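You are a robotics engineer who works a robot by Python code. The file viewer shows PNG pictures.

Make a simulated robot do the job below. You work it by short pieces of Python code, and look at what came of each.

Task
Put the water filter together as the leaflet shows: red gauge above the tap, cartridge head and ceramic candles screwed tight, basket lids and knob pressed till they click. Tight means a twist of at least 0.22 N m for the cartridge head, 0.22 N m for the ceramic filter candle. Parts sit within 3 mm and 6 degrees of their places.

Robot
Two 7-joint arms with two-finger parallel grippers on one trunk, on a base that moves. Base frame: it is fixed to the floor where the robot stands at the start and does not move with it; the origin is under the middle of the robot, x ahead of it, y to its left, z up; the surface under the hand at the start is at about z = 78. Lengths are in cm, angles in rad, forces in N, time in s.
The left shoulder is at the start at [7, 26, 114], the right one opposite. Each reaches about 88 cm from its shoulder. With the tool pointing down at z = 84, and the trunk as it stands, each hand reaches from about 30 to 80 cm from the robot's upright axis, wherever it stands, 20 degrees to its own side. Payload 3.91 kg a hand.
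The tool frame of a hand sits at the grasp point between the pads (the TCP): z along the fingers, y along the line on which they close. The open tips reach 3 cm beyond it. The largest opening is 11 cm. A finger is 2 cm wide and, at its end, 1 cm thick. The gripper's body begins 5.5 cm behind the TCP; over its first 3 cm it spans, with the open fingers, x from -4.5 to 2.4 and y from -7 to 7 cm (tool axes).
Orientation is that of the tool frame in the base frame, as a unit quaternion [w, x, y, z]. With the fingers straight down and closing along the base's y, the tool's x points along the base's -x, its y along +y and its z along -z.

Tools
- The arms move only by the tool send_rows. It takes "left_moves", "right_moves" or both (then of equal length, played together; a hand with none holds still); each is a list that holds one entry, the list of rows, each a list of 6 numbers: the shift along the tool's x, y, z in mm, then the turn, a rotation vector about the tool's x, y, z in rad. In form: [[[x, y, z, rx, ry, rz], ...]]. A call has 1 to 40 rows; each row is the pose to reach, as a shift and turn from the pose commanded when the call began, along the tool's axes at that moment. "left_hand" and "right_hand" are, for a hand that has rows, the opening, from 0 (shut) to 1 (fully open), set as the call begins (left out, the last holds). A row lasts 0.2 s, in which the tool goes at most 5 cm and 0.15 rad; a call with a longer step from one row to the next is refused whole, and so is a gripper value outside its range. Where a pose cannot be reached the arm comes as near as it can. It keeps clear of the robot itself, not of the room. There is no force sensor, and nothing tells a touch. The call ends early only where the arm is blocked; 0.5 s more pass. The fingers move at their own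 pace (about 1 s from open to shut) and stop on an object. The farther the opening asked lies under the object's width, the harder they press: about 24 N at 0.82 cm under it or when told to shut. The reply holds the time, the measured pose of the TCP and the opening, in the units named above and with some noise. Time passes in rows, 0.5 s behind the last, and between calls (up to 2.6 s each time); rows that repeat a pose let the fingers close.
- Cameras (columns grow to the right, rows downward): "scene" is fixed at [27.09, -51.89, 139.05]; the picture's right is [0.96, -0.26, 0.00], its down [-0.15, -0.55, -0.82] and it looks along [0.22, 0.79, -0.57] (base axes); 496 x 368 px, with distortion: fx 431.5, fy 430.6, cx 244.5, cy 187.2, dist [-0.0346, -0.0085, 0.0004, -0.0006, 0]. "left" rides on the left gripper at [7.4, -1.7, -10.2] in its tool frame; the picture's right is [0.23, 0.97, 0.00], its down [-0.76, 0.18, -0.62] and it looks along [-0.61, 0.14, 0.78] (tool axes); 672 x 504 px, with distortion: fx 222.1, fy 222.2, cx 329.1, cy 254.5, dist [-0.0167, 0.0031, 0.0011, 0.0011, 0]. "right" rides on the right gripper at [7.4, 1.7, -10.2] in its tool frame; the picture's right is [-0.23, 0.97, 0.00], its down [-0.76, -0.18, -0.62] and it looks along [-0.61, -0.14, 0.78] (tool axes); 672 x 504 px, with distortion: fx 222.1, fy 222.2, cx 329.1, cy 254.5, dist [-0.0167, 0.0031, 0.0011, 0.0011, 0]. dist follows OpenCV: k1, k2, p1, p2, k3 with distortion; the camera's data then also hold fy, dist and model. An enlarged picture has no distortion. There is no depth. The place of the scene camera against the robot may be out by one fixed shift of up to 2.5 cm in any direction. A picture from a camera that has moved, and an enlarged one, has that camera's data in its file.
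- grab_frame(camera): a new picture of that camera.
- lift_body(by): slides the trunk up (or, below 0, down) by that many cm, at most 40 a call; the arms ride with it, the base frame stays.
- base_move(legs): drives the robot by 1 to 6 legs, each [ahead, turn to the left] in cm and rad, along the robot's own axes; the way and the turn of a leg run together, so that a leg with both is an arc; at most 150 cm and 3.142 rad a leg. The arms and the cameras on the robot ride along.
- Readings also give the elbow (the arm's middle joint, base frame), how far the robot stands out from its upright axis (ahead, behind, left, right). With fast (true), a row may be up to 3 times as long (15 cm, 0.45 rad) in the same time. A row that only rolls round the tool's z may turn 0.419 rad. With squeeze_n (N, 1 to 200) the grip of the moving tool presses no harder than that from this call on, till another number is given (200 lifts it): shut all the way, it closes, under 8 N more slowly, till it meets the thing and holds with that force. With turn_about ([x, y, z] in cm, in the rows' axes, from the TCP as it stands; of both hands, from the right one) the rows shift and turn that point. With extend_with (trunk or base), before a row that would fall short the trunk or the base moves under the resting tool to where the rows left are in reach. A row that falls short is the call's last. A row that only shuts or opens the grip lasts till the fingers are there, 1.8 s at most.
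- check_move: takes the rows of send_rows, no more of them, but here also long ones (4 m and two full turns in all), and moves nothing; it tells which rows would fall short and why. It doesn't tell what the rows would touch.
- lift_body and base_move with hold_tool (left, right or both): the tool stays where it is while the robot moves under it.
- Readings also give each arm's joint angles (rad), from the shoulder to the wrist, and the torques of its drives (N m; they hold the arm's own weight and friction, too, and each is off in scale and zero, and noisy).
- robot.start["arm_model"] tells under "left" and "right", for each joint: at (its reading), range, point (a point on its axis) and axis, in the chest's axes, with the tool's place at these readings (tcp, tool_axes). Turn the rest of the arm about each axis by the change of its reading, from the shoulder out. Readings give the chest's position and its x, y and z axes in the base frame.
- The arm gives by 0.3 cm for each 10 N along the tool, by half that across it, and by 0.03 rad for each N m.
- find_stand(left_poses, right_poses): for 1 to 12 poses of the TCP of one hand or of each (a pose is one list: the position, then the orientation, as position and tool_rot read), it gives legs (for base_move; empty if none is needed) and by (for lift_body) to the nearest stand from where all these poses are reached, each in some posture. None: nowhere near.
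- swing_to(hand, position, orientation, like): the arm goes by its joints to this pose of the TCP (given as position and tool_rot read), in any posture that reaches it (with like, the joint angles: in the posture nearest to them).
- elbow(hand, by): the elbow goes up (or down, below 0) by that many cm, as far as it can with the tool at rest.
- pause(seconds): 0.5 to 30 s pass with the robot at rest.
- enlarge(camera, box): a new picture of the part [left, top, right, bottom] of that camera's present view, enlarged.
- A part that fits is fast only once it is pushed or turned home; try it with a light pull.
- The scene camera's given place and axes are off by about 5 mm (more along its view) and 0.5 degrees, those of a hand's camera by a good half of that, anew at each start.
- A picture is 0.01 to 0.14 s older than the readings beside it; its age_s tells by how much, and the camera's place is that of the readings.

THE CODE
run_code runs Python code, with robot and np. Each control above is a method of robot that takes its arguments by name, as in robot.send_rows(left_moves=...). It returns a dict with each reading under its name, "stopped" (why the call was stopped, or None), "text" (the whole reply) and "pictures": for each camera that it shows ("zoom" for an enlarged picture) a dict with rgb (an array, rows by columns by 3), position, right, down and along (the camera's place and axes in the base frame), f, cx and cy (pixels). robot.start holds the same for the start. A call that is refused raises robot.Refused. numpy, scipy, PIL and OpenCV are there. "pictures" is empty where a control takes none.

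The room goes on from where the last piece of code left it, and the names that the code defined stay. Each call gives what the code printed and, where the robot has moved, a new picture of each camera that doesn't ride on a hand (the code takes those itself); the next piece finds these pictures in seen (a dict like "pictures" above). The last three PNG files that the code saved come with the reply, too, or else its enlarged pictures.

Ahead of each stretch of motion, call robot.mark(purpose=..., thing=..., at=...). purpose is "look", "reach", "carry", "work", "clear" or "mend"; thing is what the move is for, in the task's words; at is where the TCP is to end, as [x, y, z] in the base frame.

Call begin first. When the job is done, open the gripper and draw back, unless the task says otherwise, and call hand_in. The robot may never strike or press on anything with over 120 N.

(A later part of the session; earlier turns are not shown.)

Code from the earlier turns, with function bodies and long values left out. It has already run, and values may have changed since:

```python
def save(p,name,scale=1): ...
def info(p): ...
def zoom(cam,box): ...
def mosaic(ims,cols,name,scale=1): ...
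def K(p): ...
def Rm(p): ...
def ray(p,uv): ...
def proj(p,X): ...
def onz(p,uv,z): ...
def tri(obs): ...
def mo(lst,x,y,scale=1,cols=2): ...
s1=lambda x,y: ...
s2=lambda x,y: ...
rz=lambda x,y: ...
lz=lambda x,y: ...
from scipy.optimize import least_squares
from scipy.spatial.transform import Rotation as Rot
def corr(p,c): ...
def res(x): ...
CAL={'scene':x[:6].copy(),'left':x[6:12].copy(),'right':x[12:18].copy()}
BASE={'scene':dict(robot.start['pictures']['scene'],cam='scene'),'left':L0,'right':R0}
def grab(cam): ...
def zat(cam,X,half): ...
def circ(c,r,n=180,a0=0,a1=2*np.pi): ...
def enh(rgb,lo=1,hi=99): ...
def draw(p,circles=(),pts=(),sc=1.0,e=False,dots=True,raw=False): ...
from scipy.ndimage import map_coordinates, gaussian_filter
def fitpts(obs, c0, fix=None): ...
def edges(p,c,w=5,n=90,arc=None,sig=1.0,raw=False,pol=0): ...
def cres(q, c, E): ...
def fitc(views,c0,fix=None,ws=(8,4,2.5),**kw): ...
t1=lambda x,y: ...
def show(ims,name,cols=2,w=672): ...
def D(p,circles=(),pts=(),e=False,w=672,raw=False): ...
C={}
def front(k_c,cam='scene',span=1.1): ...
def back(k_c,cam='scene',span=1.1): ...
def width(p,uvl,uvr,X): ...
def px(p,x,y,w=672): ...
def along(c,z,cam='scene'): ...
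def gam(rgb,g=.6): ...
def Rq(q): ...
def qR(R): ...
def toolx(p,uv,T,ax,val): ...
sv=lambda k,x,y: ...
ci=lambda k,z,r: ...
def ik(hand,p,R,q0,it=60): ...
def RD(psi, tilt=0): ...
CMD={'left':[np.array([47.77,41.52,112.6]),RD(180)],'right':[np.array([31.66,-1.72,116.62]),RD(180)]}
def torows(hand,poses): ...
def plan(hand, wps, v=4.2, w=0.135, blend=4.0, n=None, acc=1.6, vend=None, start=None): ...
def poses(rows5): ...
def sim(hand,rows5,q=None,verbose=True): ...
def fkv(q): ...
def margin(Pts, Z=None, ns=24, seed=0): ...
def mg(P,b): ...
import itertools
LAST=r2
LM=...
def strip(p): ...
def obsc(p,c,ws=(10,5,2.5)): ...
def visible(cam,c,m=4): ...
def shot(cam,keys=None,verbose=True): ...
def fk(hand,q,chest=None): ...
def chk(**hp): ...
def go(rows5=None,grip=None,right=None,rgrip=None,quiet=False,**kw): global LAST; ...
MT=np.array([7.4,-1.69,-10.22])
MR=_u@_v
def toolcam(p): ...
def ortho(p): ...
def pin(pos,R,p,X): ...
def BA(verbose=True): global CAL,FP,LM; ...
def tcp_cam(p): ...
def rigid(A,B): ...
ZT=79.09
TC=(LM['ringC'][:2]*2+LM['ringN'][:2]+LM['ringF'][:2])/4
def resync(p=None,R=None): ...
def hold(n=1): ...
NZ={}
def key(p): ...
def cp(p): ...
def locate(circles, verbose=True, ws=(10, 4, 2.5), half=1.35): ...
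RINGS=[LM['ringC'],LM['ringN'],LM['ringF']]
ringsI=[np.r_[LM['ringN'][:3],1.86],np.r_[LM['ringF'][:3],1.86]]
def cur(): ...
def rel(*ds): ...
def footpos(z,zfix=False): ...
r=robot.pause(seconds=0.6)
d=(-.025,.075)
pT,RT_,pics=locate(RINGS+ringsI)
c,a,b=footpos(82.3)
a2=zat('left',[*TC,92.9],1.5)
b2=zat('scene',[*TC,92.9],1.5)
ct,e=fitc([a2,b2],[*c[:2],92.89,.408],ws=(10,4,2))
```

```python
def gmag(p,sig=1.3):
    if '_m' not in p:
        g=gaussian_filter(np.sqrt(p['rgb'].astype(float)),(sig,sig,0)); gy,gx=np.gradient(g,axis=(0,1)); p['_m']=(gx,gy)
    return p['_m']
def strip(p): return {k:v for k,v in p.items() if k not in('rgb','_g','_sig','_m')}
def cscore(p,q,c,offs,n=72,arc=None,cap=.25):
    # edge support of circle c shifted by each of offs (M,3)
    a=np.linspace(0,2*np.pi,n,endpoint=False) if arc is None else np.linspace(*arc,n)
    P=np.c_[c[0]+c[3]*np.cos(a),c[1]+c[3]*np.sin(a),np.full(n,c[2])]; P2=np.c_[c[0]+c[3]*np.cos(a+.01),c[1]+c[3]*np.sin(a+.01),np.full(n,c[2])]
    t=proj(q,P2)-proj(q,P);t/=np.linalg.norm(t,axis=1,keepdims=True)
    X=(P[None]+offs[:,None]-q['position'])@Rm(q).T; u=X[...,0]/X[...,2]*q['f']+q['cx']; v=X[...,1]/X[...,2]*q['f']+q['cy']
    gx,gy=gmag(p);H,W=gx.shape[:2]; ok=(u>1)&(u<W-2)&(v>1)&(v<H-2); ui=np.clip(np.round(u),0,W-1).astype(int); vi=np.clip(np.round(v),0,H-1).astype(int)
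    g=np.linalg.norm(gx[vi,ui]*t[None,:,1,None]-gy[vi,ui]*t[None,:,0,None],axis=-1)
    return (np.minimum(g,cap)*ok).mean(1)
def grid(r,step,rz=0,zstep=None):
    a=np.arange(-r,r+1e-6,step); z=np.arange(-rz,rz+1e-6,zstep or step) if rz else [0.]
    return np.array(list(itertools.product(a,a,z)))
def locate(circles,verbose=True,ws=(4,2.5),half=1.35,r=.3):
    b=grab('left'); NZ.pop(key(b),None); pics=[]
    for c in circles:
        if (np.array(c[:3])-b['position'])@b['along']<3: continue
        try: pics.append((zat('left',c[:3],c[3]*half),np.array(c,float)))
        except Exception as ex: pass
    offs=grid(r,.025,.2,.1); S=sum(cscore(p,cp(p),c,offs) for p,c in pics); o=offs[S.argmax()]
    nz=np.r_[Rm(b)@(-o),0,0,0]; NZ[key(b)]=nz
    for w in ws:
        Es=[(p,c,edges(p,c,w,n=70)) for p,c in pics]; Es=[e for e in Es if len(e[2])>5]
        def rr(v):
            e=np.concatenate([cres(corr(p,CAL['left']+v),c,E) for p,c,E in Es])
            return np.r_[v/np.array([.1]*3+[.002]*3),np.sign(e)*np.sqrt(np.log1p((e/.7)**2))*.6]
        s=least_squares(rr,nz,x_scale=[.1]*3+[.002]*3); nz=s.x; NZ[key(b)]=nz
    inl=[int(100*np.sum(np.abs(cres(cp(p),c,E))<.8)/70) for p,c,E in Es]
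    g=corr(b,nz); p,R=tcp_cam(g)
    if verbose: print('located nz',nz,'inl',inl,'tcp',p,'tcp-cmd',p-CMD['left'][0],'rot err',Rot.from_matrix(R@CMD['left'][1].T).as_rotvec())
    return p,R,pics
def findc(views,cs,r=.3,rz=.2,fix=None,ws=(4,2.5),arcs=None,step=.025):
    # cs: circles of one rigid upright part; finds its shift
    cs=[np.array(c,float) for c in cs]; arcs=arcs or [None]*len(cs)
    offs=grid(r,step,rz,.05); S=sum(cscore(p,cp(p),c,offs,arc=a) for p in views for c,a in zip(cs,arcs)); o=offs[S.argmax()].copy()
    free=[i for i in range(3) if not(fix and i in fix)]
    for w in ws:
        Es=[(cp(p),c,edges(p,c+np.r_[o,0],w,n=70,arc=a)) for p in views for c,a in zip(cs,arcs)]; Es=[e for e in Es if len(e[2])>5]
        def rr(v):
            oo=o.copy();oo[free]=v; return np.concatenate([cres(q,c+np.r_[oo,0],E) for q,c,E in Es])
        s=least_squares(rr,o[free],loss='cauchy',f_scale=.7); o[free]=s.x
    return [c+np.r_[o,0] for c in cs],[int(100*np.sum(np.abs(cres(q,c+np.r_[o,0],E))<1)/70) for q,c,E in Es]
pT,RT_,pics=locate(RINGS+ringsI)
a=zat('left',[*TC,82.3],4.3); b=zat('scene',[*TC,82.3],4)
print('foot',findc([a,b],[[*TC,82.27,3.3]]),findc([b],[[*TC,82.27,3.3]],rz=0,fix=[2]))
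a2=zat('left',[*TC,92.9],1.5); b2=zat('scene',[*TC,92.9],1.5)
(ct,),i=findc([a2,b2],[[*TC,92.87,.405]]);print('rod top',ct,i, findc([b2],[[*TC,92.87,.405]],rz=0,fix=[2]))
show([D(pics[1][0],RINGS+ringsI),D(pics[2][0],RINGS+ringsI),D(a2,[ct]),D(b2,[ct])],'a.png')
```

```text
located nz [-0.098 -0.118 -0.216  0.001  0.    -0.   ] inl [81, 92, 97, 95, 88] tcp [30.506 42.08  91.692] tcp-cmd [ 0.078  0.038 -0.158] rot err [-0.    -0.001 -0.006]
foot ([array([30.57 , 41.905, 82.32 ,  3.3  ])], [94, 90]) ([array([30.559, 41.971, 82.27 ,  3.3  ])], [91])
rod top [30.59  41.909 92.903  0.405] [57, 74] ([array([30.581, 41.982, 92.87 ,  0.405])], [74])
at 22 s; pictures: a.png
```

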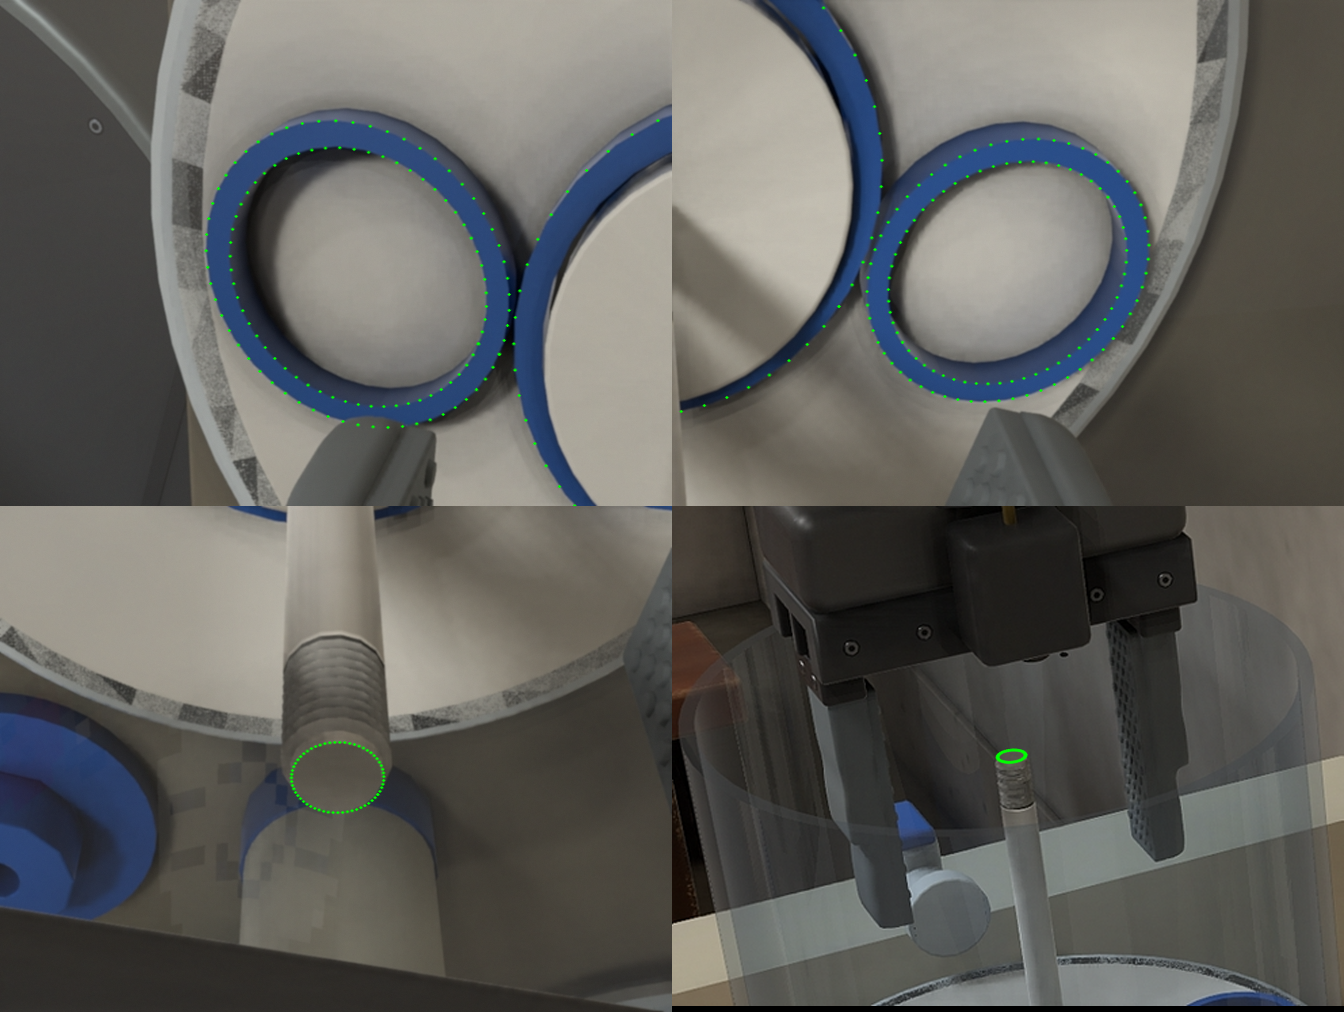

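```python
RODT=ct.copy()
CMD['left']=[CMD['left'][0]+[.06,0,-.12],Rot.from_rotvec([-.001,-.002,-.0045]).as_matrix()@CMD['left'][1]]
def check_go(pp,**kw):
    t=robot.check_move(left_moves=[torows('left',poses(pp))])['text']
    if 'every row' not in t: print(t); raise RuntimeError('reach')
    return go(pp,**kw)
X=LM['purple'][:2]
robot.mark(purpose='reach',thing='purple disc',at=[*X,82.55])
check_go(plan('left',[(*TC,101.5,105,0),(*(X+[-1,8]),99,105,0),(*X,92,105,0),(*X,82.55,105,0)],blend=[4,8,4],vend=1.0),grip=7.4)
pT,RT_,pics=locate([LM['purple'],LM['blue'],LM['black']],r=.4); grab('scene')
b=zat('scene',[*X,81],6)
def tips(p,R,gap): return [p+R@np.array([sx*.955,sy*(gap/2+.118),3.0]) for sx in (1,-1) for sy in (1,-1)]
show([BASE['left']['rgb'],D(b,[LM['purple']],tips(pT,RT_,7.4))],'a.png')
```

```text
left t 26.2 cmd [ 35.37   5.38  82.55 105.     0.  ] err [-0.   -0.29 -0.05] [-0.     0.003  0.005] gap 7.39 q [ 1.38  0.06 -2.07  1.65 -1.08 -0.23  1.85] tq [20.36, -2.33, 7.43, 0.77, 0.03, -0.1, -0.02] chestz 128.99
located nz [ 0.132  0.016 -0.029  0.    -0.001 -0.001] inl [78, 95, 55] tcp [35.382  5.158 82.499] tcp-cmd [ 0.012 -0.225 -0.051] rot err [0.002 0.    0.004]
at 26 s; pictures: scene, a.png
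```

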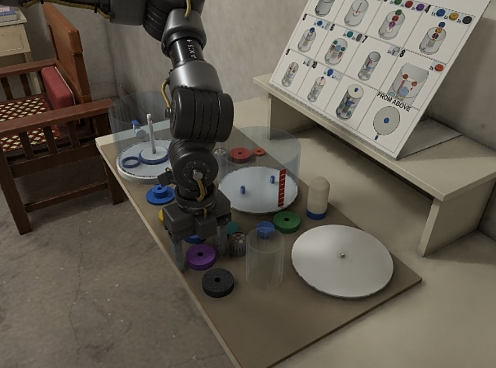

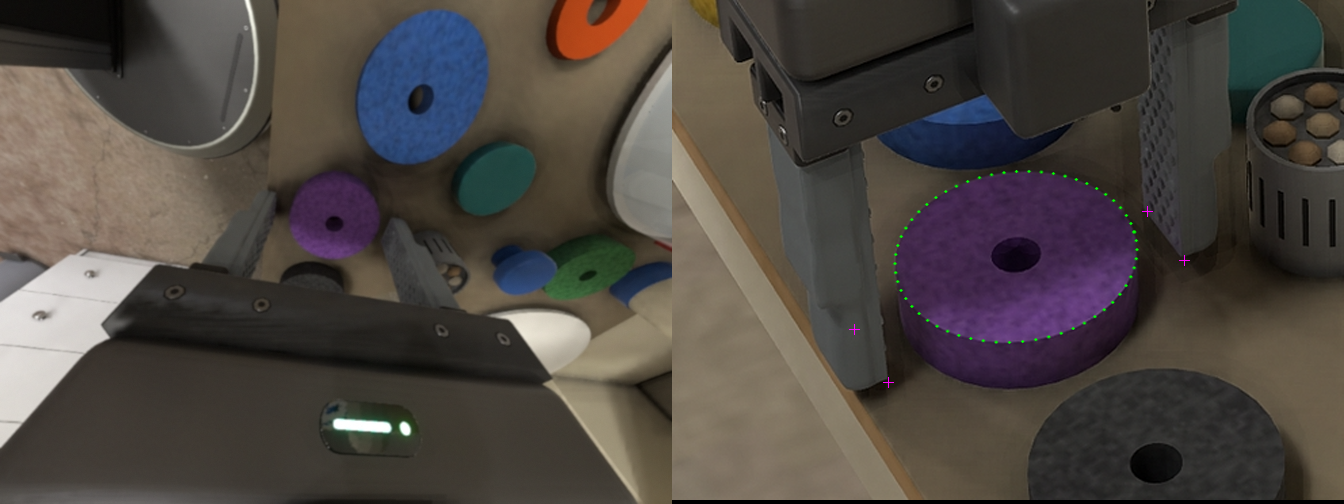

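```python
CMD['left'][1]=Rot.from_rotvec([.001,.0015,.004]).as_matrix()@CMD['left'][1]
def inhand(cs,pT,R_,r=.5,rz=.2,half=None,arcs=None,verbose=True,fix=None):
    # measures a held part (upright circles) with the left camera; gives the first circle's centre in tool axes
    a=zat('left',cs[0][:3],half or cs[0][3]*1.4)
    out,i=findc([a],cs,r=r,rz=rz,arcs=arcs,fix=fix); t=R_.T@(out[0][:3]-pT)
    if verbose: print('in hand',t,i)
    return t,out,a
go(hold(),grip=0)
pT,RT_,pics=locate([LM['blue'],LM['black'],LM['gasA']],r=.4)
t,out,a=inhand([LM['purple'],np.r_[LM['purple'][:3],.565]],pT,RT_)
robot.mark(purpose='carry',thing='purple disc',at=[*RODT[:2],90])
def tcp_for(X,t,psi,tilt=0): return np.array(X)-RD(psi,tilt)@t
g=tcp_for([*RODT[:2],RODT[2]+.8+1.5],t,105); print(g)
X=cur()[:2]
check_go(plan('left',[(*X,92,105,0),(*(g[:2]+[1,-14]),101.5,105,0),(*g[:2],101.5,105,0),(*g,105,0)],blend=[5,6,3],vend=.8))
def disc_at_rod(t,extra=(),show_=True):
    pT,R_,pics=locate([LM['ringN'],LM['ringF']]+ringsI+list(extra)); grab('scene')
    X=pT+R_@t; a=zat('left',X,3.8); b=zat('scene',X-[0,0,1],3.5)
    cs=[[*X,2.8],[*X,.565]]
    o1,i1=findc([a],cs,r=.3,rz=0.1); o2,i2=findc([a,b],cs,r=.3,rz=.1)
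    print('disc (hand)',o1[0],i1,'(both)',o2[0],i2,'off',o2[0][:2]-RODT[:2],'in hand',R_.T@(o2[0][:3]-pT))
    rt,i=findc([b],[RODT],rz=0,fix=[2]);print('rod top now',rt[0],i)
    if show_: show([BASE['left']['rgb'],D(a,o2),D(b,o2+[RODT])],'a.png')
    return o2[0]
c=disc_at_rod(t)
```

```text
left t 27.4 cmd [ 35.37   5.38  82.55 105.     0.  ] err [ 0.16 -0.2  -0.21] [ 0.003  0.    -0.002] gap 5.45 q [ 1.38  0.06 -2.07  1.65 -1.08 -0.23  1.84] tq [20.73, -1.19, 7.67, 0.94, -0.03, -0.09, 0.06] chestz 128.99
located nz [-0.022  0.016 -0.01  -0.     0.001 -0.   ] inl [95, 51, 50] tcp [35.464  5.155 82.425] tcp-cmd [ 0.093 -0.229 -0.125] rot err [ 0.002  0.    -0.002]
in hand [ 0.187 -0.009  1.856] [80, 98]
[30.647 41.731 97.058]
left t 31.0 cmd [ 30.65  41.73  97.06 105.     0.  ] err [-0.07  0.07 -0.2 ] [-0.001 -0.002 -0.001] gap 5.45 q [ 1.79  1.15 -2.1   2.19 -1.25 -0.12  1.25] tq [13.78, -3.81, 7.47, 0.5, 0.0, -0.11, 0.1] chestz 128.87
located nz [-0.055 -0.031  0.004  0.     0.001  0.001] inl [97, 94, 95, 92] tcp [30.627 41.872 96.907] tcp-cmd [-0.019  0.141 -0.152] rot err [-0.002 -0.001 -0.003]
disc (hand) [30.574 42.047 95.051  2.8  ] [75, 75] (both) [30.568 42.06  95.07   2.8  ] [74, 77, 82, 100] off [-0.022  0.15 ] in hand [ 0.201 -0.011  1.836]
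rod top now [30.735 41.895 92.903  0.405] [50]
at 31 s; pictures: scene, a.png
```

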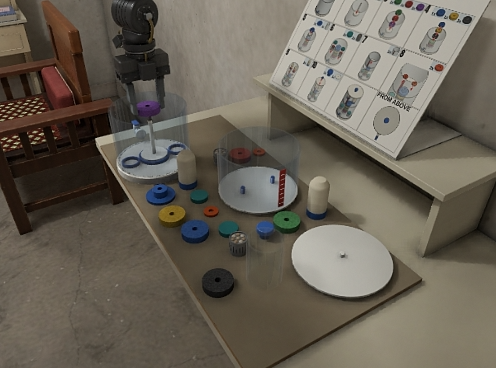

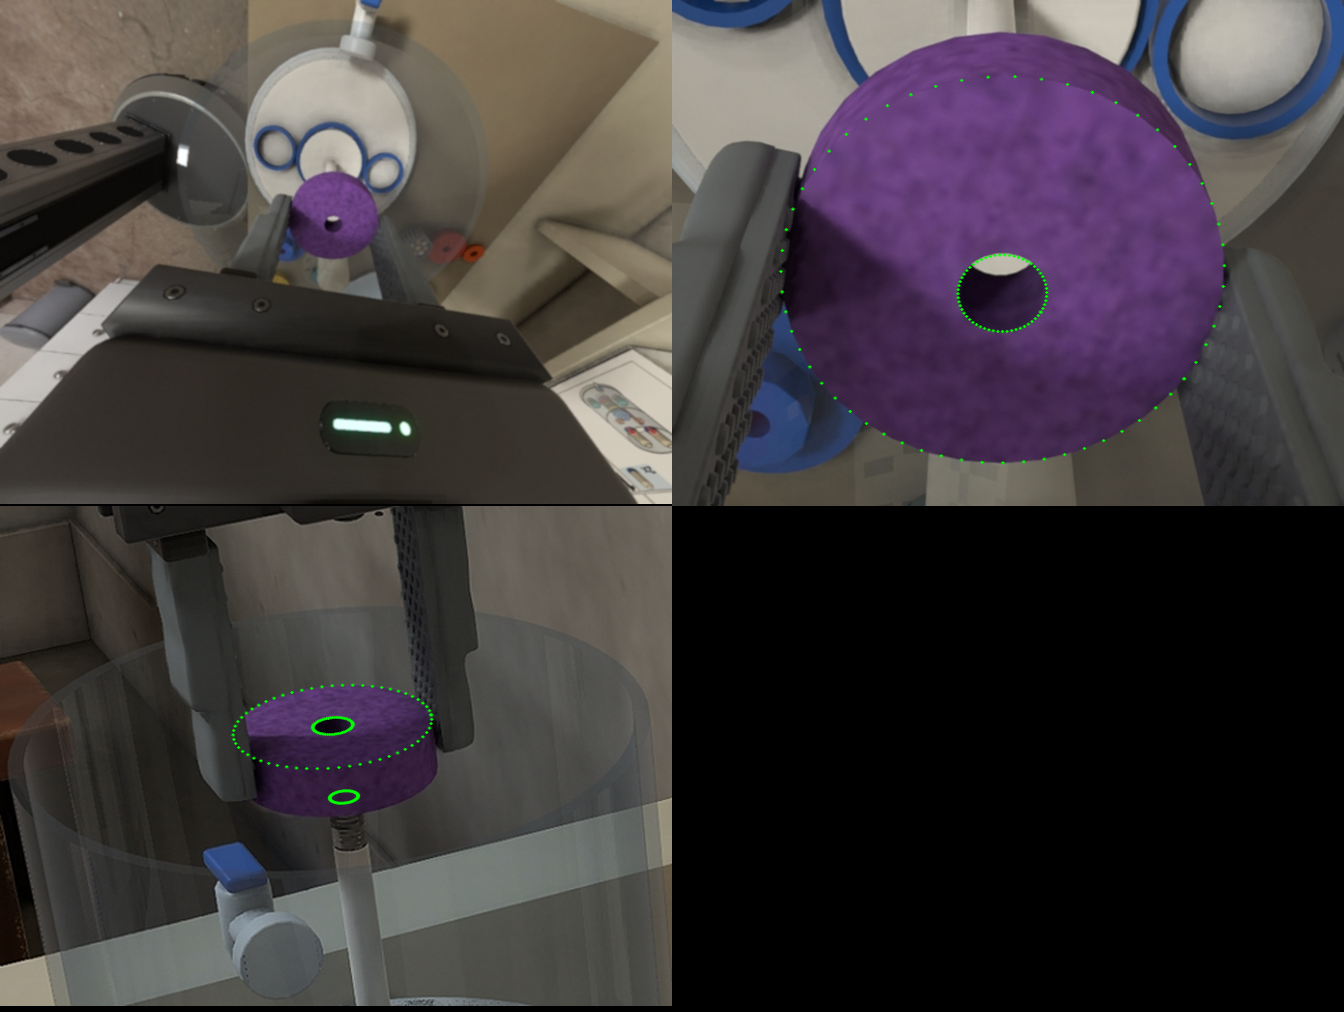

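```python
d=RODT[:2]-c[:2]
go(rel((*d,-.1),(*d,-.35),(*d,-.65),(*d,-1.0),(*d,-1.35)))
c=disc_at_rod(t)
```

```text
left t 33.3 cmd [ 30.67  41.58  95.71 105.     0.  ] err [ 0.09 -0.06 -0.23] [-0.003 -0.    -0.001] gap 5.43 q [ 1.75  1.14 -2.1   2.18 -1.22 -0.14  1.25] tq [14.63, -3.07, 7.59, 0.41, -0.02, 0.0, 0.02] chestz 128.86
located nz [ 0.02  -0.103  0.125  0.    -0.     0.001] inl [95, 97, 95, 91] tcp [30.659 41.541 95.623] tcp-cmd [-0.01  -0.039 -0.086] rot err [-0.003 -0.001 -0.002]
disc (hand) [30.622 41.671 93.748  2.8  ] [22, 98] (both) [30.607 41.695 93.792  2.8  ] [27, 95, 32, 100] off [ 0.017 -0.214] in hand [ 0.168 -0.011  1.83 ]
rod top now [30.582 42.166 92.903  0.405] [64]
at 33 s; pictures: scene, a.png
```

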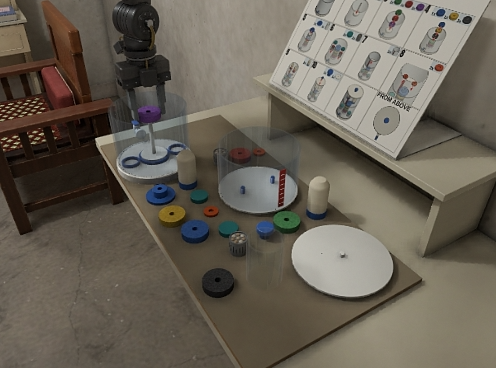

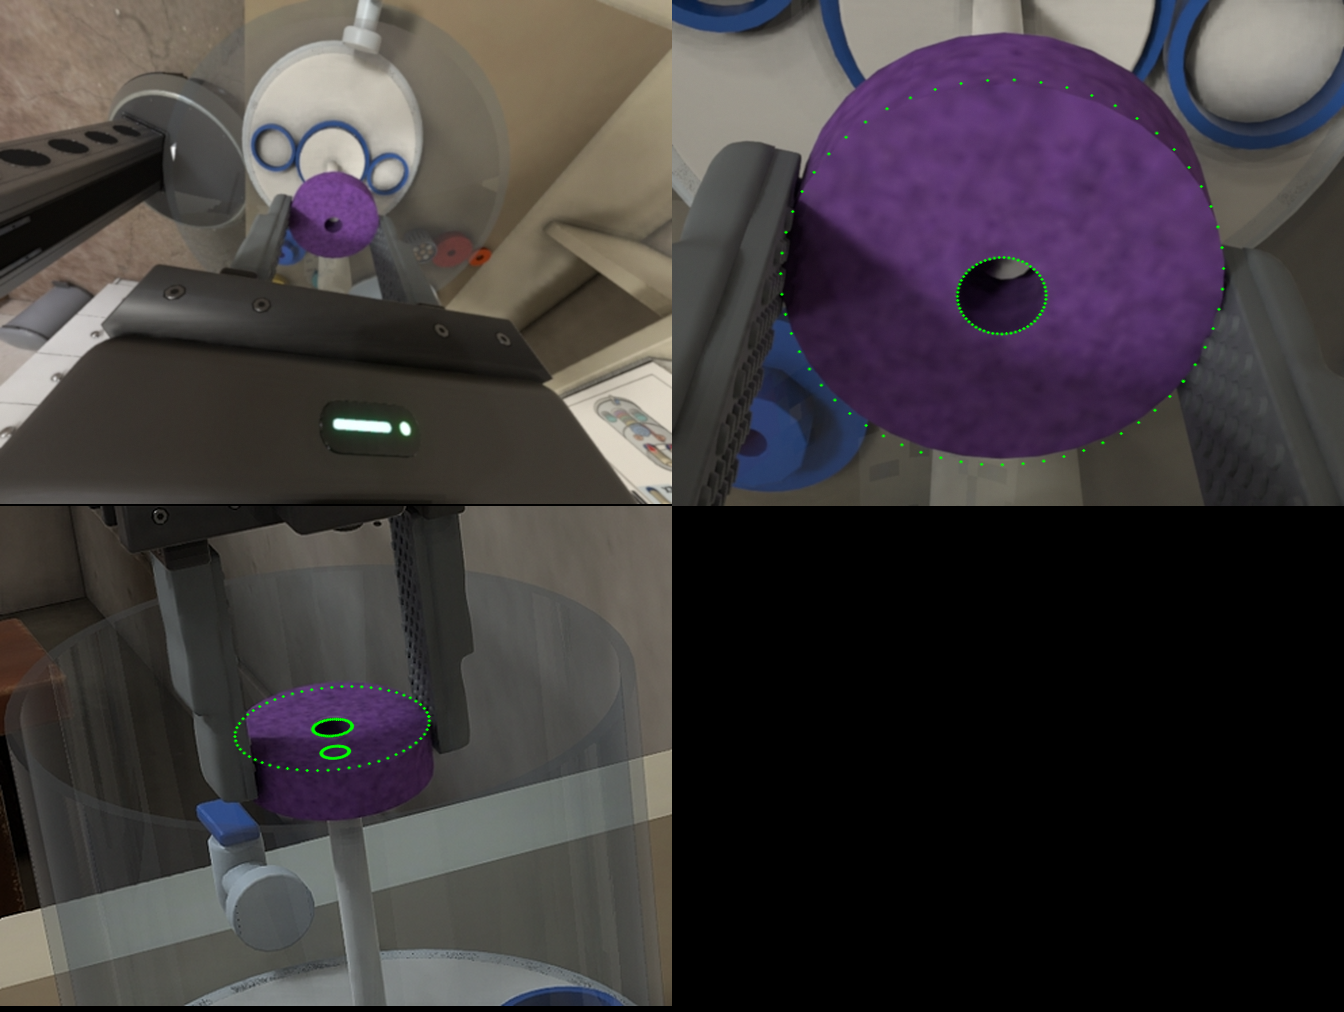

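```python
c0=cur()
go(plan('left',[c0+[0,.2,-1.2,0,0],np.r_[c0[:2]+[0,.2],88.2,105,0]],v=1.6,acc=.6,blend=.5))
grab('scene');b=zat('scene',[*TC,87],6); grab('left'); a=zat('left',[*TC,86],4)
show([D(a),D(b,[[*RODT[:2],86.3,2.8],RODT,[*RODT[:2],82.3,3.3]])],'a.png')
```

```text
left t 35.8 cmd [ 30.67  41.78  88.2  105.     0.  ] err [ 0.1  -0.15  0.08] [-0.001 -0.002 -0.001] gap 5.43 q [ 1.56  1.08 -2.15  2.04 -1.03 -0.26  1.14] tq [14.4, -0.23, 7.15, 0.89, 0.11, -0.1, -0.01] chestz 129.08
at 36 s; pictures: scene, a.png
```

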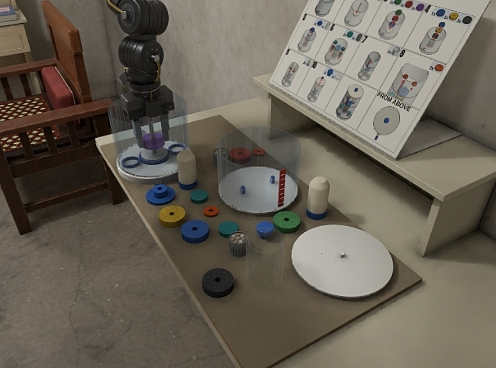

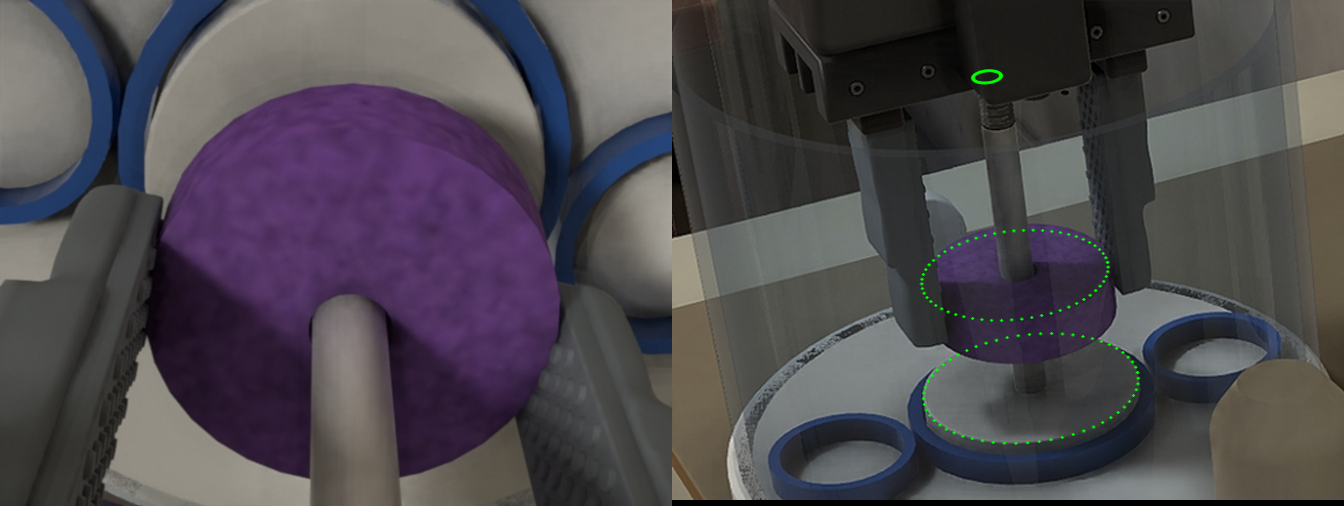

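```python
robot.mark(purpose='clear',thing='purple disc',at=[*RODT[:2],101])
go(hold(),grip=7.1)
pT,RT_,pics=locate([LM['ringN'],LM['ringF']]+ringsI); grab('scene')
a=zat('left',[*TC,83.8],4.3); b=zat('scene',[*TC,83.8],4)
o,i=findc([a,b],[[*RODT[:2],83.8,2.8]]);print('purple',o,i)
im=[D(a,o),D(b,o)]
X=LM['red'][:2]+[0,.2]; c0=cur()
robot.mark(purpose='reach',thing='red disc',at=[*X,82.6])
pp=plan('left',[(*c0[:2],102,120,0),(*X,100,175,0),(*X,93,180,0),(*X,82.6,180,0)],blend=[4,5,3],vend=.9)
check_go(pp)
pT,RT_,pics=locate([LM['red'],LM['ringC'],LM['ringN'],LM['ringF']],r=.4); grab('scene')
b2=zat('scene',RODT[:3],1.5); print('rod top',findc([b2],[RODT],rz=0,fix=[2]))
show(im+[BASE['left']['rgb'],D(zat('scene',[*X,85],9),[LM['red']],tips(pT,RT_,7.1))],'a.png')
```

```text
left t 36.7 cmd [ 30.67  41.78  88.2  105.     0.  ] err [ 0.15 -0.12  0.03] [-0.002 -0.003 -0.001] gap 7.12 q [ 1.56  1.08 -2.15  2.04 -1.03 -0.26  1.14] tq [14.17, -0.92, 7.12, 0.69, -0.01, 0.01, 0.01] chestz 129.08
located nz [-0.197 -0.035  0.015  0.001  0.001 -0.   ] inl [82, 74, 84, 74] tcp [30.8   41.64  88.219] tcp-cmd [ 0.131 -0.14   0.019] rot err [-0.002 -0.002 -0.002]
purple [array([30.549, 42.047, 83.797,  2.8  ])] [68, 68]
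left t 40.8 cmd [ 51.91  39.03  82.6  180.     0.  ] err [ 0.14 -0.09 -0.1 ] [ 0.002 -0.004 -0.004] gap 7.12 q [ 1.38  0.56 -2.04  1.03 -0.99  0.13  2.12] tq [24.44, 1.23, 6.4, -0.85, -0.1, -0.11, 0.09] chestz 129.09
located nz [ 0.12  -0.01  -0.     0.    -0.001 -0.   ] inl [90] tcp [52.009 38.998 82.488] tcp-cmd [ 0.1   -0.029 -0.112] rot err [ 0.003 -0.004 -0.002]
rod top ([array([30.518, 42.024, 92.903,  0.405])], [92])
at 41 s; pictures: scene, a.png
```

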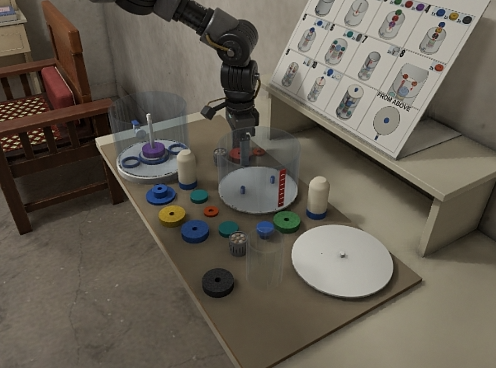

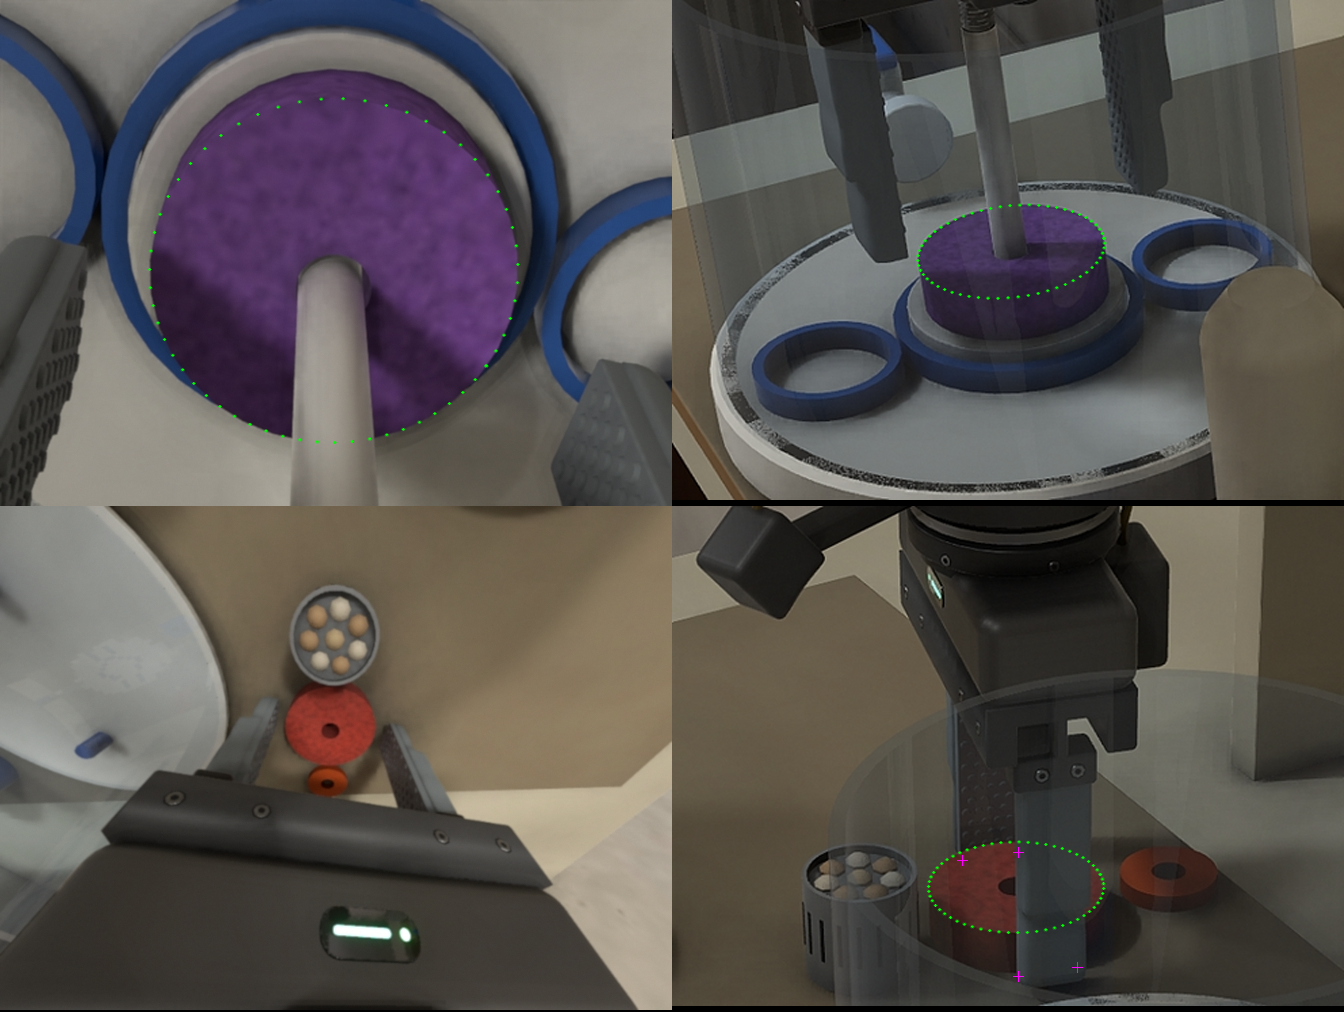

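```python
def rodtop():
    global RODT
    grab('scene'); b2=zat('scene',RODT[:3],1.5); o,i=findc([b2],[RODT],rz=0,fix=[2],r=.2); print('rod top',o[0],i)
    if i[0]>65: RODT=o[0]
def settle(s=.8):
    global LAST
    LAST=robot.pause(seconds=s)
def disc_at_rod(t,extra=(),show_=True,tilt=False):
    pT,R_,pics=locate([LM['ringN'],LM['ringF']]+ringsI+list(extra)); grab('scene')
    X=pT+R_@t; a=zat('left',X,3.8); b=zat('scene',X-[0,0,1],3.5)
    cs=[[*X,2.8],[*X,.565]]
    o2,i2=findc([a,b],cs,r=.3,rz=.1)
    print('disc',o2[0],i2,'off',o2[0][:2]-RODT[:2],'bottom over rod top',o2[0][2]-1.5-RODT[2],'in hand',R_.T@(o2[0][:3]-pT))
    if show_: show([D(a,o2),D(b,o2+[RODT])],'a.png')
    return o2[0]
def grip_disc(k,lms):
    go(hold(),grip=0)
    pT,R_,pics=locate(lms,r=.3) if lms else (*tcp_cam(grab('left')),None)
    t,out,a=inhand([LM[k],np.r_[LM[k][:3],.565]],pT,R_); return t
rodtop()
t=grip_disc('red',[LM['gasB'],C['ufloor']])
robot.mark(purpose='carry',thing='red disc',at=[*RODT[:2],88])
g=tcp_for([*RODT[:2],RODT[2]+.7+1.5],t,105); X=cur()[:2]
check_go(plan('left',[(*X,101.5,178,0),(*g[:2],101.5,110,0),(*g,105,0)],blend=[5,3],vend=.8))
settle()
c=disc_at_rod(t)
```

```text
rod top [30.518 42.024 92.903  0.405] [92]
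left t 41.9 cmd [ 51.91  39.03  82.6  180.     0.  ] err [ 0.07 -0.16 -0.07] [-0.    -0.004 -0.004] gap 5.37 q [ 1.38  0.56 -2.04  1.03 -0.99  0.14  2.12] tq [23.49, 0.99, 5.98, -1.0, 0.03, -0.06, 0.07] chestz 129.08
located nz [ 0.143 -0.243 -0.115  0.    -0.001 -0.   ] inl [91, 32] tcp [52.042 38.978 82.569] tcp-cmd [ 0.133 -0.049 -0.031] rot err [ 0.002 -0.005 -0.003]
in hand [ 0.118 -0.014  1.962] [81, 100]
left t 46.0 cmd [ 30.56  41.91  97.06 105.     0.  ] err [ 0.17 -0.   -0.11] [-0.001 -0.002  0.002] gap 5.37 q [ 1.84  1.14 -2.17  2.19 -1.21 -0.11  1.25] tq [14.41, -3.59, 7.58, 0.56, -0.09, -0.06, 0.11] chestz 128.83
located nz [-0.086  0.003 -0.122  0.001  0.001 -0.001] inl [98, 84, 97, 87] tcp [30.674 41.912 97.021] tcp-cmd [ 0.112 -0.002 -0.044] rot err [-0.002 -0.003  0.003]
disc [30.635 42.018 95.059  2.8  ] [34, 77, 70, 100] off [ 0.117 -0.006] bottom over rod top 0.6561031645114355 in hand [ 0.118 -0.014  1.962]
at 47 s; pictures: scene, a.png
```

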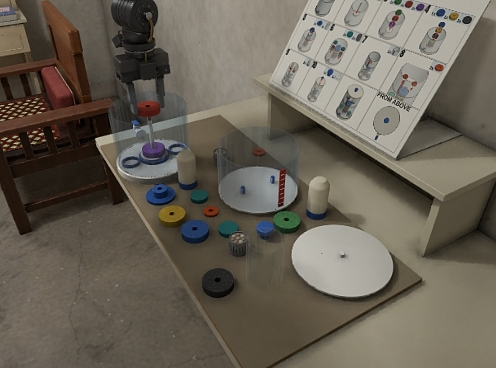

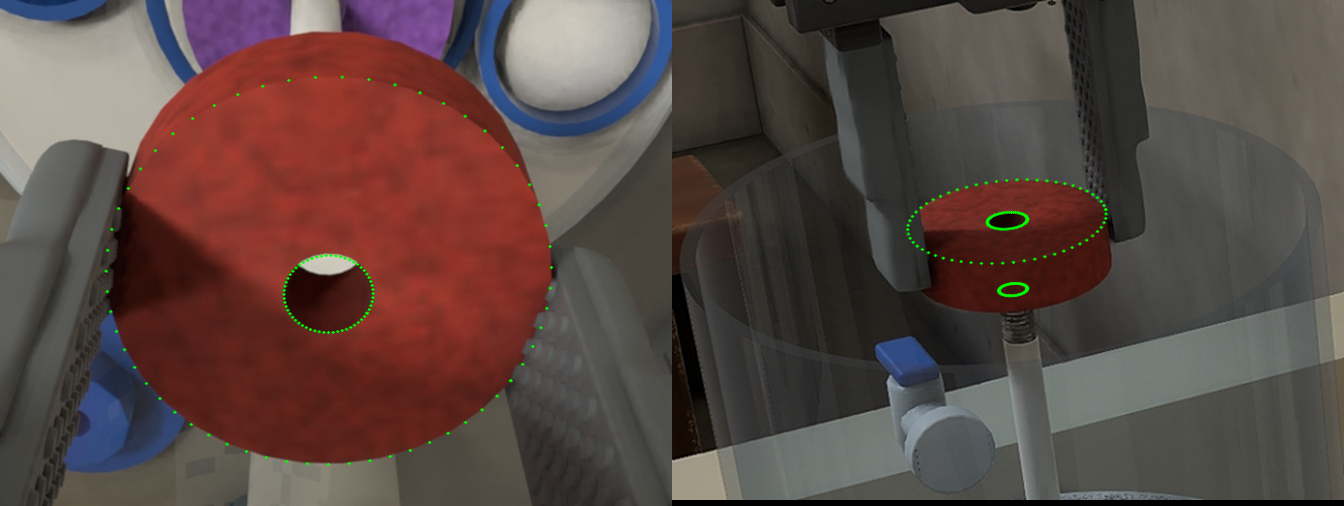

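```python
def thread(c,t,depth=1.35):
    d=RODT[:2]-c[:2]; z0=c[2]
    go(rel((*d,-.1),(*d,-.35),(*d,-.65),(*d,-1.0),(*d,-depth)))
    c=disc_at_rod(t); ok=(z0-c[2])>depth-.3
    print('went down',z0-c[2],ok); return c,ok
def slide(c,zt):
    d=np.clip(RODT[:2]-c[:2],-.2,.2); c0=cur()
    go(plan('left',[c0+[*d,-min(1.2,(c0[2]-zt)/2),0,0],np.r_[c0[:2]+d,zt,c0[3:]]],v=1.8,acc=.6,blend=.5))
c,ok=thread(c,t)
if ok:
    slide(c,88.2)
    robot.mark(purpose='clear',thing='red disc',at=[*RODT[:2],101])
    go(hold(),grip=7.1); grab('scene'); b=zat('scene',[*TC,85.3],5)
    o,i=findc([b],[[*RODT[:2],85.3,2.8]],rz=0,fix=[2]);print(o,i); show([D(b,o)],'b.png',1)
```

```text
left t 48.1 cmd [ 30.45  41.92  95.71 105.     0.  ] err [ 0.11 -0.19 -0.19] [-0.001 -0.002  0.002] gap 5.37 q [ 1.8   1.13 -2.18  2.17 -1.18 -0.14  1.25] tq [14.13, -3.52, 7.37, 0.67, 0.03, -0.07, 0.03] chestz 128.83
located nz [-0.081  0.009 -0.119  0.001  0.     0.002] inl [95, 95, 95, 94] tcp [30.565 41.749 95.59 ] tcp-cmd [ 0.12  -0.171 -0.125] rot err [-0.003 -0.003  0.003]
disc [30.527 41.853 93.627  2.8  ] [38, 88, 74, 100] off [ 0.009 -0.171] bottom over rod top -0.7755481901826329 in hand [ 0.118 -0.014  1.962]
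went down 1.4316513546940683 True
left t 50.0 cmd [ 30.44  42.09  88.2  105.     0.  ] err [ 0.03 -0.18 -0.12] [ 0.    -0.003  0.002] gap 5.37 q [ 1.54  1.1  -2.14  2.04 -1.03 -0.27  1.13] tq [13.87, -0.7, 6.89, 0.92, -0.08, -0.06, -0.01] chestz 129.04
left t 50.5 cmd [ 30.44  42.09  88.2  105.     0.  ] err [ 0.04 -0.17 -0.14] [ 0.    -0.003  0.002] gap 7.07 q [ 1.54  1.1  -2.14  2.04 -1.03 -0.27  1.13] tq [14.5, -0.04, 7.0, 1.05, -0.06, -0.03, 0.05] chestz 129.04
[array([30.435, 42.03 , 85.3  ,  2.8  ])] [77]
at 51 s; pictures: scene, a.png, b.png
```

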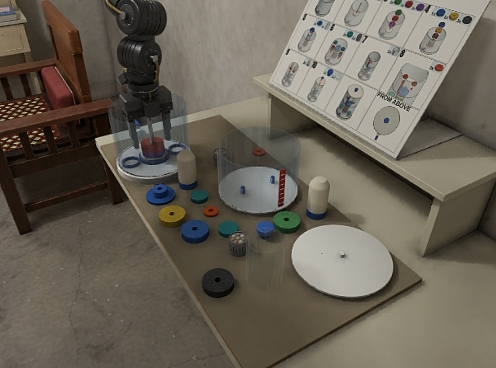

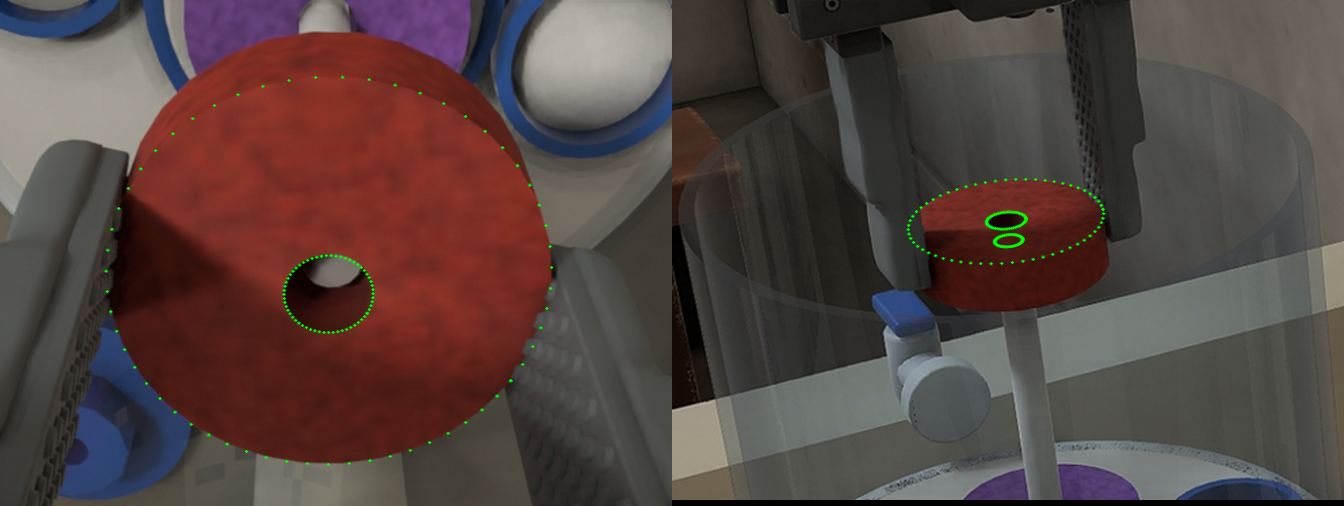

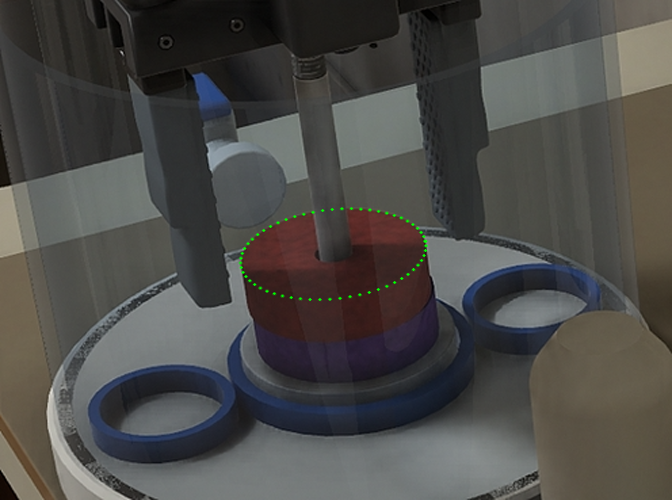

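```python
def boxpts(x,y,z,st=.45):
    ax=[np.linspace(a,b,max(2,int(np.ceil((b-a)/st))+1)) for a,b in (x,y,z)]
    P=np.array(list(itertools.product(*ax))); lo=np.array([x[0],y[0],z[0]]);hi=np.array([x[1],y[1],z[1]])
    return P[np.any(np.isclose(P,lo)|np.isclose(P,hi),axis=1)]
_cyl=lambda r,z0,z1:np.array([[r*np.cos(a),r*np.sin(a),z] for a in np.linspace(0,6.28,30) for z in np.linspace(z0,z1,5)])
_camc=MT-1.2*MR[2]
BODY=np.vstack([boxpts((-2.4,2.4),(-5.6,5.6),(-7.5,-5.5)),boxpts((-2.3,2.3),(-5.3,5.3),(-11,-7.5),.7),boxpts((-4.5,-2.3),(-1.8,1.8),(-11,-7.2),.6),_cyl(3.7,-15,-11),_cyl(6,-26,-15.5),boxpts((-1.3,1.3),(-1.3,1.3),(-1.3,1.3),.65)@MR+_camc])
def gpts(g):
    f=np.vstack([boxpts((-1,1),(g/2,g/2+1.05),(.3,3)),boxpts((-1,1),(g/2,g/2+1.65),(-4.2,.3)),boxpts((-1.35,1.35),(g/2,g/2+1.9),(-5.5,-4.2))])
    return np.vstack([f,f*[1,-1,1],BODY])
UC=C['ufloor'][:2].copy()
def candle(c): return [(*c[:2],ZT,ZT+7.7,2.2),(*c[:2],ZT,ZT+8.4,1.8),(*c[:2],ZT,ZT+9.02,1.3)]
OBS={'lower':[(*TC,ZT,94.92,9.08),(*TC,ZT,81.1,9.5)],'upper':[(*UC,ZT,91.37,9.08),(54.5,14.9,81,90,.8)],'candA':candle(LM['candA']),'candB':candle(LM['candB']),
 'knob':[(*C['knob'][:2],ZT,81.7,1.8)],'lid':[(*LM['lid'][:2],ZT,80.3,9.4),(*LM['lid'][:2],ZT,81.4,.5)],'sleeve':[(*C['sleeve'][:2],ZT,88.15,3.3)],'head':[(*LM['headfl'][:2],ZT,79.8,3.3),(*LM['headfl'][:2],ZT,81.4,1.7)]}
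for k in ('green','black','yellow','blue'): OBS[k]=[(*LM[k][:2],ZT,80.6,2.8)]
for k in ('gasA','gasB'): OBS[k]=[(*LM[k][:2],ZT,79.7,1.6)]
for k in ('tealA','tealB'): OBS[k]=[(*C[k][:2],ZT,80.25,2.05)]
for k in ('basA','basB'): OBS[k]=[(*C[k][:2],ZT,82.55,1.8)]
SH0=np.array([58.9,50.0]);SHn=np.array([.965,.262])
def clearance(p,R,G_,skip=(),obs=None):
    W=G_@R.T+p; best=(99,None)
    for k,cs in (obs or OBS).items():
        if k in skip: continue
        for x,y,z0,z1,r in cs:
            dr=np.hypot(W[:,0]-x,W[:,1]-y)-r; dz=np.maximum(W[:,2]-z1,z0-W[:,2])
            d=np.where((dr>0)&(dz>0),np.hypot(dr,dz),np.maximum(dr,dz)).min()
            if d<best[0]: best=(round(float(d),2),k)
    s=-(W[:,:2]-SH0)@SHn+np.maximum(0,W[:,2]-97)*.3+np.maximum(0,93.5-W[:,2])
    if s.min()<best[0]: best=(round(float(s.min()),2),'shelf')
    return best
def grasp_pose(xy,ztip,psi,tilt,zc=None):
    # lowest finger corner at ztip; the finger's middle line passes through xy at height zc
    R=RD(psi,tilt); zc=ztip+.6 if zc is None else zc
    pz=ztip+3*np.cos(np.radians(tilt))+abs(np.sin(np.radians(tilt)))
    s=(zc-pz)/R[2,2]; return np.r_[np.array(xy)-R[:2,2]*s,pz]
def search(k,xy,ztip,gap,psis=range(-180,180,5),tilts=(-20,-15,-10,-5,0,5,10,15,20),top=12,zc=None):
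    G_=gpts(gap);out=[]
    for psi in psis:
        for tl in tilts:
            d,w=clearance(grasp_pose(xy,ztip,psi,tl,zc),RD(psi,tl),G_,skip=(k,)); out.append((d,psi,tl,w))
    out.sort(key=lambda o:-(min(o[0],2)-.01*abs(o[2]))); print(k,out[:top]); return out
o=search('green',LM['green'][:2],ZT+.45,6.9)
print([x for x in o if x[2]==0][:6])
o=search('head',LM['headfl'][:2],80.0,4.8,tilts=(0,),top=20)
```

```text
green [(0.86, -115, 15, 'upper'), (0.86, 65, -15, 'upper'), (0.7, 70, -10, 'knob'), (0.67, 65, -10, 'upper'), (0.6, -115, 10, 'upper'), (0.6, -110, 10, 'upper'), (0.7, -115, 20, 'knob'), (0.7, 65, -20, 'knob'), (0.47, 75, -5, 'knob'), (0.54, -110, 15, 'knob'), (0.54, 70, -15, 'knob'), (0.53, -120, 15, 'upper')]
[(0.23, 80, 0, 'knob'), (0.19, 75, 0, 'upper'), (-0.12, 85, 0, 'knob'), (-0.29, 70, 0, 'upper'), (-0.42, 90, 0, 'knob'), (-0.57, 130, 0, 'knob')]
head [(0.72, -125, 0, 'lower'), (0.66, -100, 0, 'candA'), (0.62, -105, 0, 'lower'), (0.61, -120, 0, 'lower'), (0.61, -60, 0, 'candA'), (0.57, -75, 0, 'candA'), (0.57, -65, 0, 'lower'), (0.56, -115, 0, 'lower'), (0.56, -110, 0, 'lower'), (0.56, -70, 0, 'lower'), (0.54, -55, 0, 'candA'), (0.53, 125, 0, 'lower'), (0.49, -80, 0, 'candA'), (0.44, -130, 0, 'lower'), (0.43, -95, 0, 'candA'), (0.4, -85, 0, 'candA'), (0.39, -90, 0, 'candA'), (0.3, -50, 0, 'lower'), (0.3, 130, 0, 'lower'), (0.09, -135, 0, 'lower')]
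at 51 s; pictures: none, as the robot has not moved
```

```python
def pathclear(pp,gap,skip=(),obs=None,first=0):
    G_=gpts(gap); r=[clearance(p,R,G_,skip,obs)+(i,) for i,(p,R) in enumerate(poses(pp)) if i>=first]; return min(r,key=lambda x:x[0])
g=grasp_pose(LM['green'][:2],ZT+.45,66,-13); c0=cur(); print(g)
g[:2]+=[-.08,.12]
robot.mark(purpose='reach',thing='green disc',at=[float(v) for v in g])
pp=plan('left',[(*c0[:2],102,103,0),(*g[:2],99,66,-13),(*g[:2],92,66,-13),(*g,66,-13)],blend=[4,7,2],vend=.8)
print(pathclear(pp,6.9,skip=('green','lower')))
check_go(pp,grip=6.9)
pT,RT_,pics=locate([LM['green'],LM['gasA'],C['ufloor']],r=.4); rodtop()
print(clearance(pT,RT_,gpts(6.9),('green',)), RT_.T@(LM['green'][:3]-pT))
show([BASE['left']['rgb'],D(zat('scene',[*g[:2],85],9),[LM['green']],tips(pT,RT_,6.9))],'a.png')
```

```text
[54.197 10.13  82.688]
(0.82, 'upper', 14)
left t 54.9 cmd [ 54.12  10.25  82.69  66.   -13.  ] err [ 0.07 -0.05 -0.05] [ 0.002 -0.002  0.003] gap 6.85 q [ 1.37 -0.15 -2.2   0.76 -1.13  0.09  0.61] tq [24.7, -1.7, 4.32, -1.75, -0.2, -0.28, -0.01] chestz 128.93
located nz [ 0.027 -0.112  0.012 -0.001  0.001 -0.   ] inl [71, 100, 41] tcp [54.156 10.194 82.654] tcp-cmd [ 0.039 -0.055 -0.034] rot err [ 0.003 -0.002  0.002]
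rod top [30.495 42.05  92.903  0.405] [92]
(0.86, 'upper') [0.061 0.063 2.135]
at 55 s; pictures: scene, a.png
```

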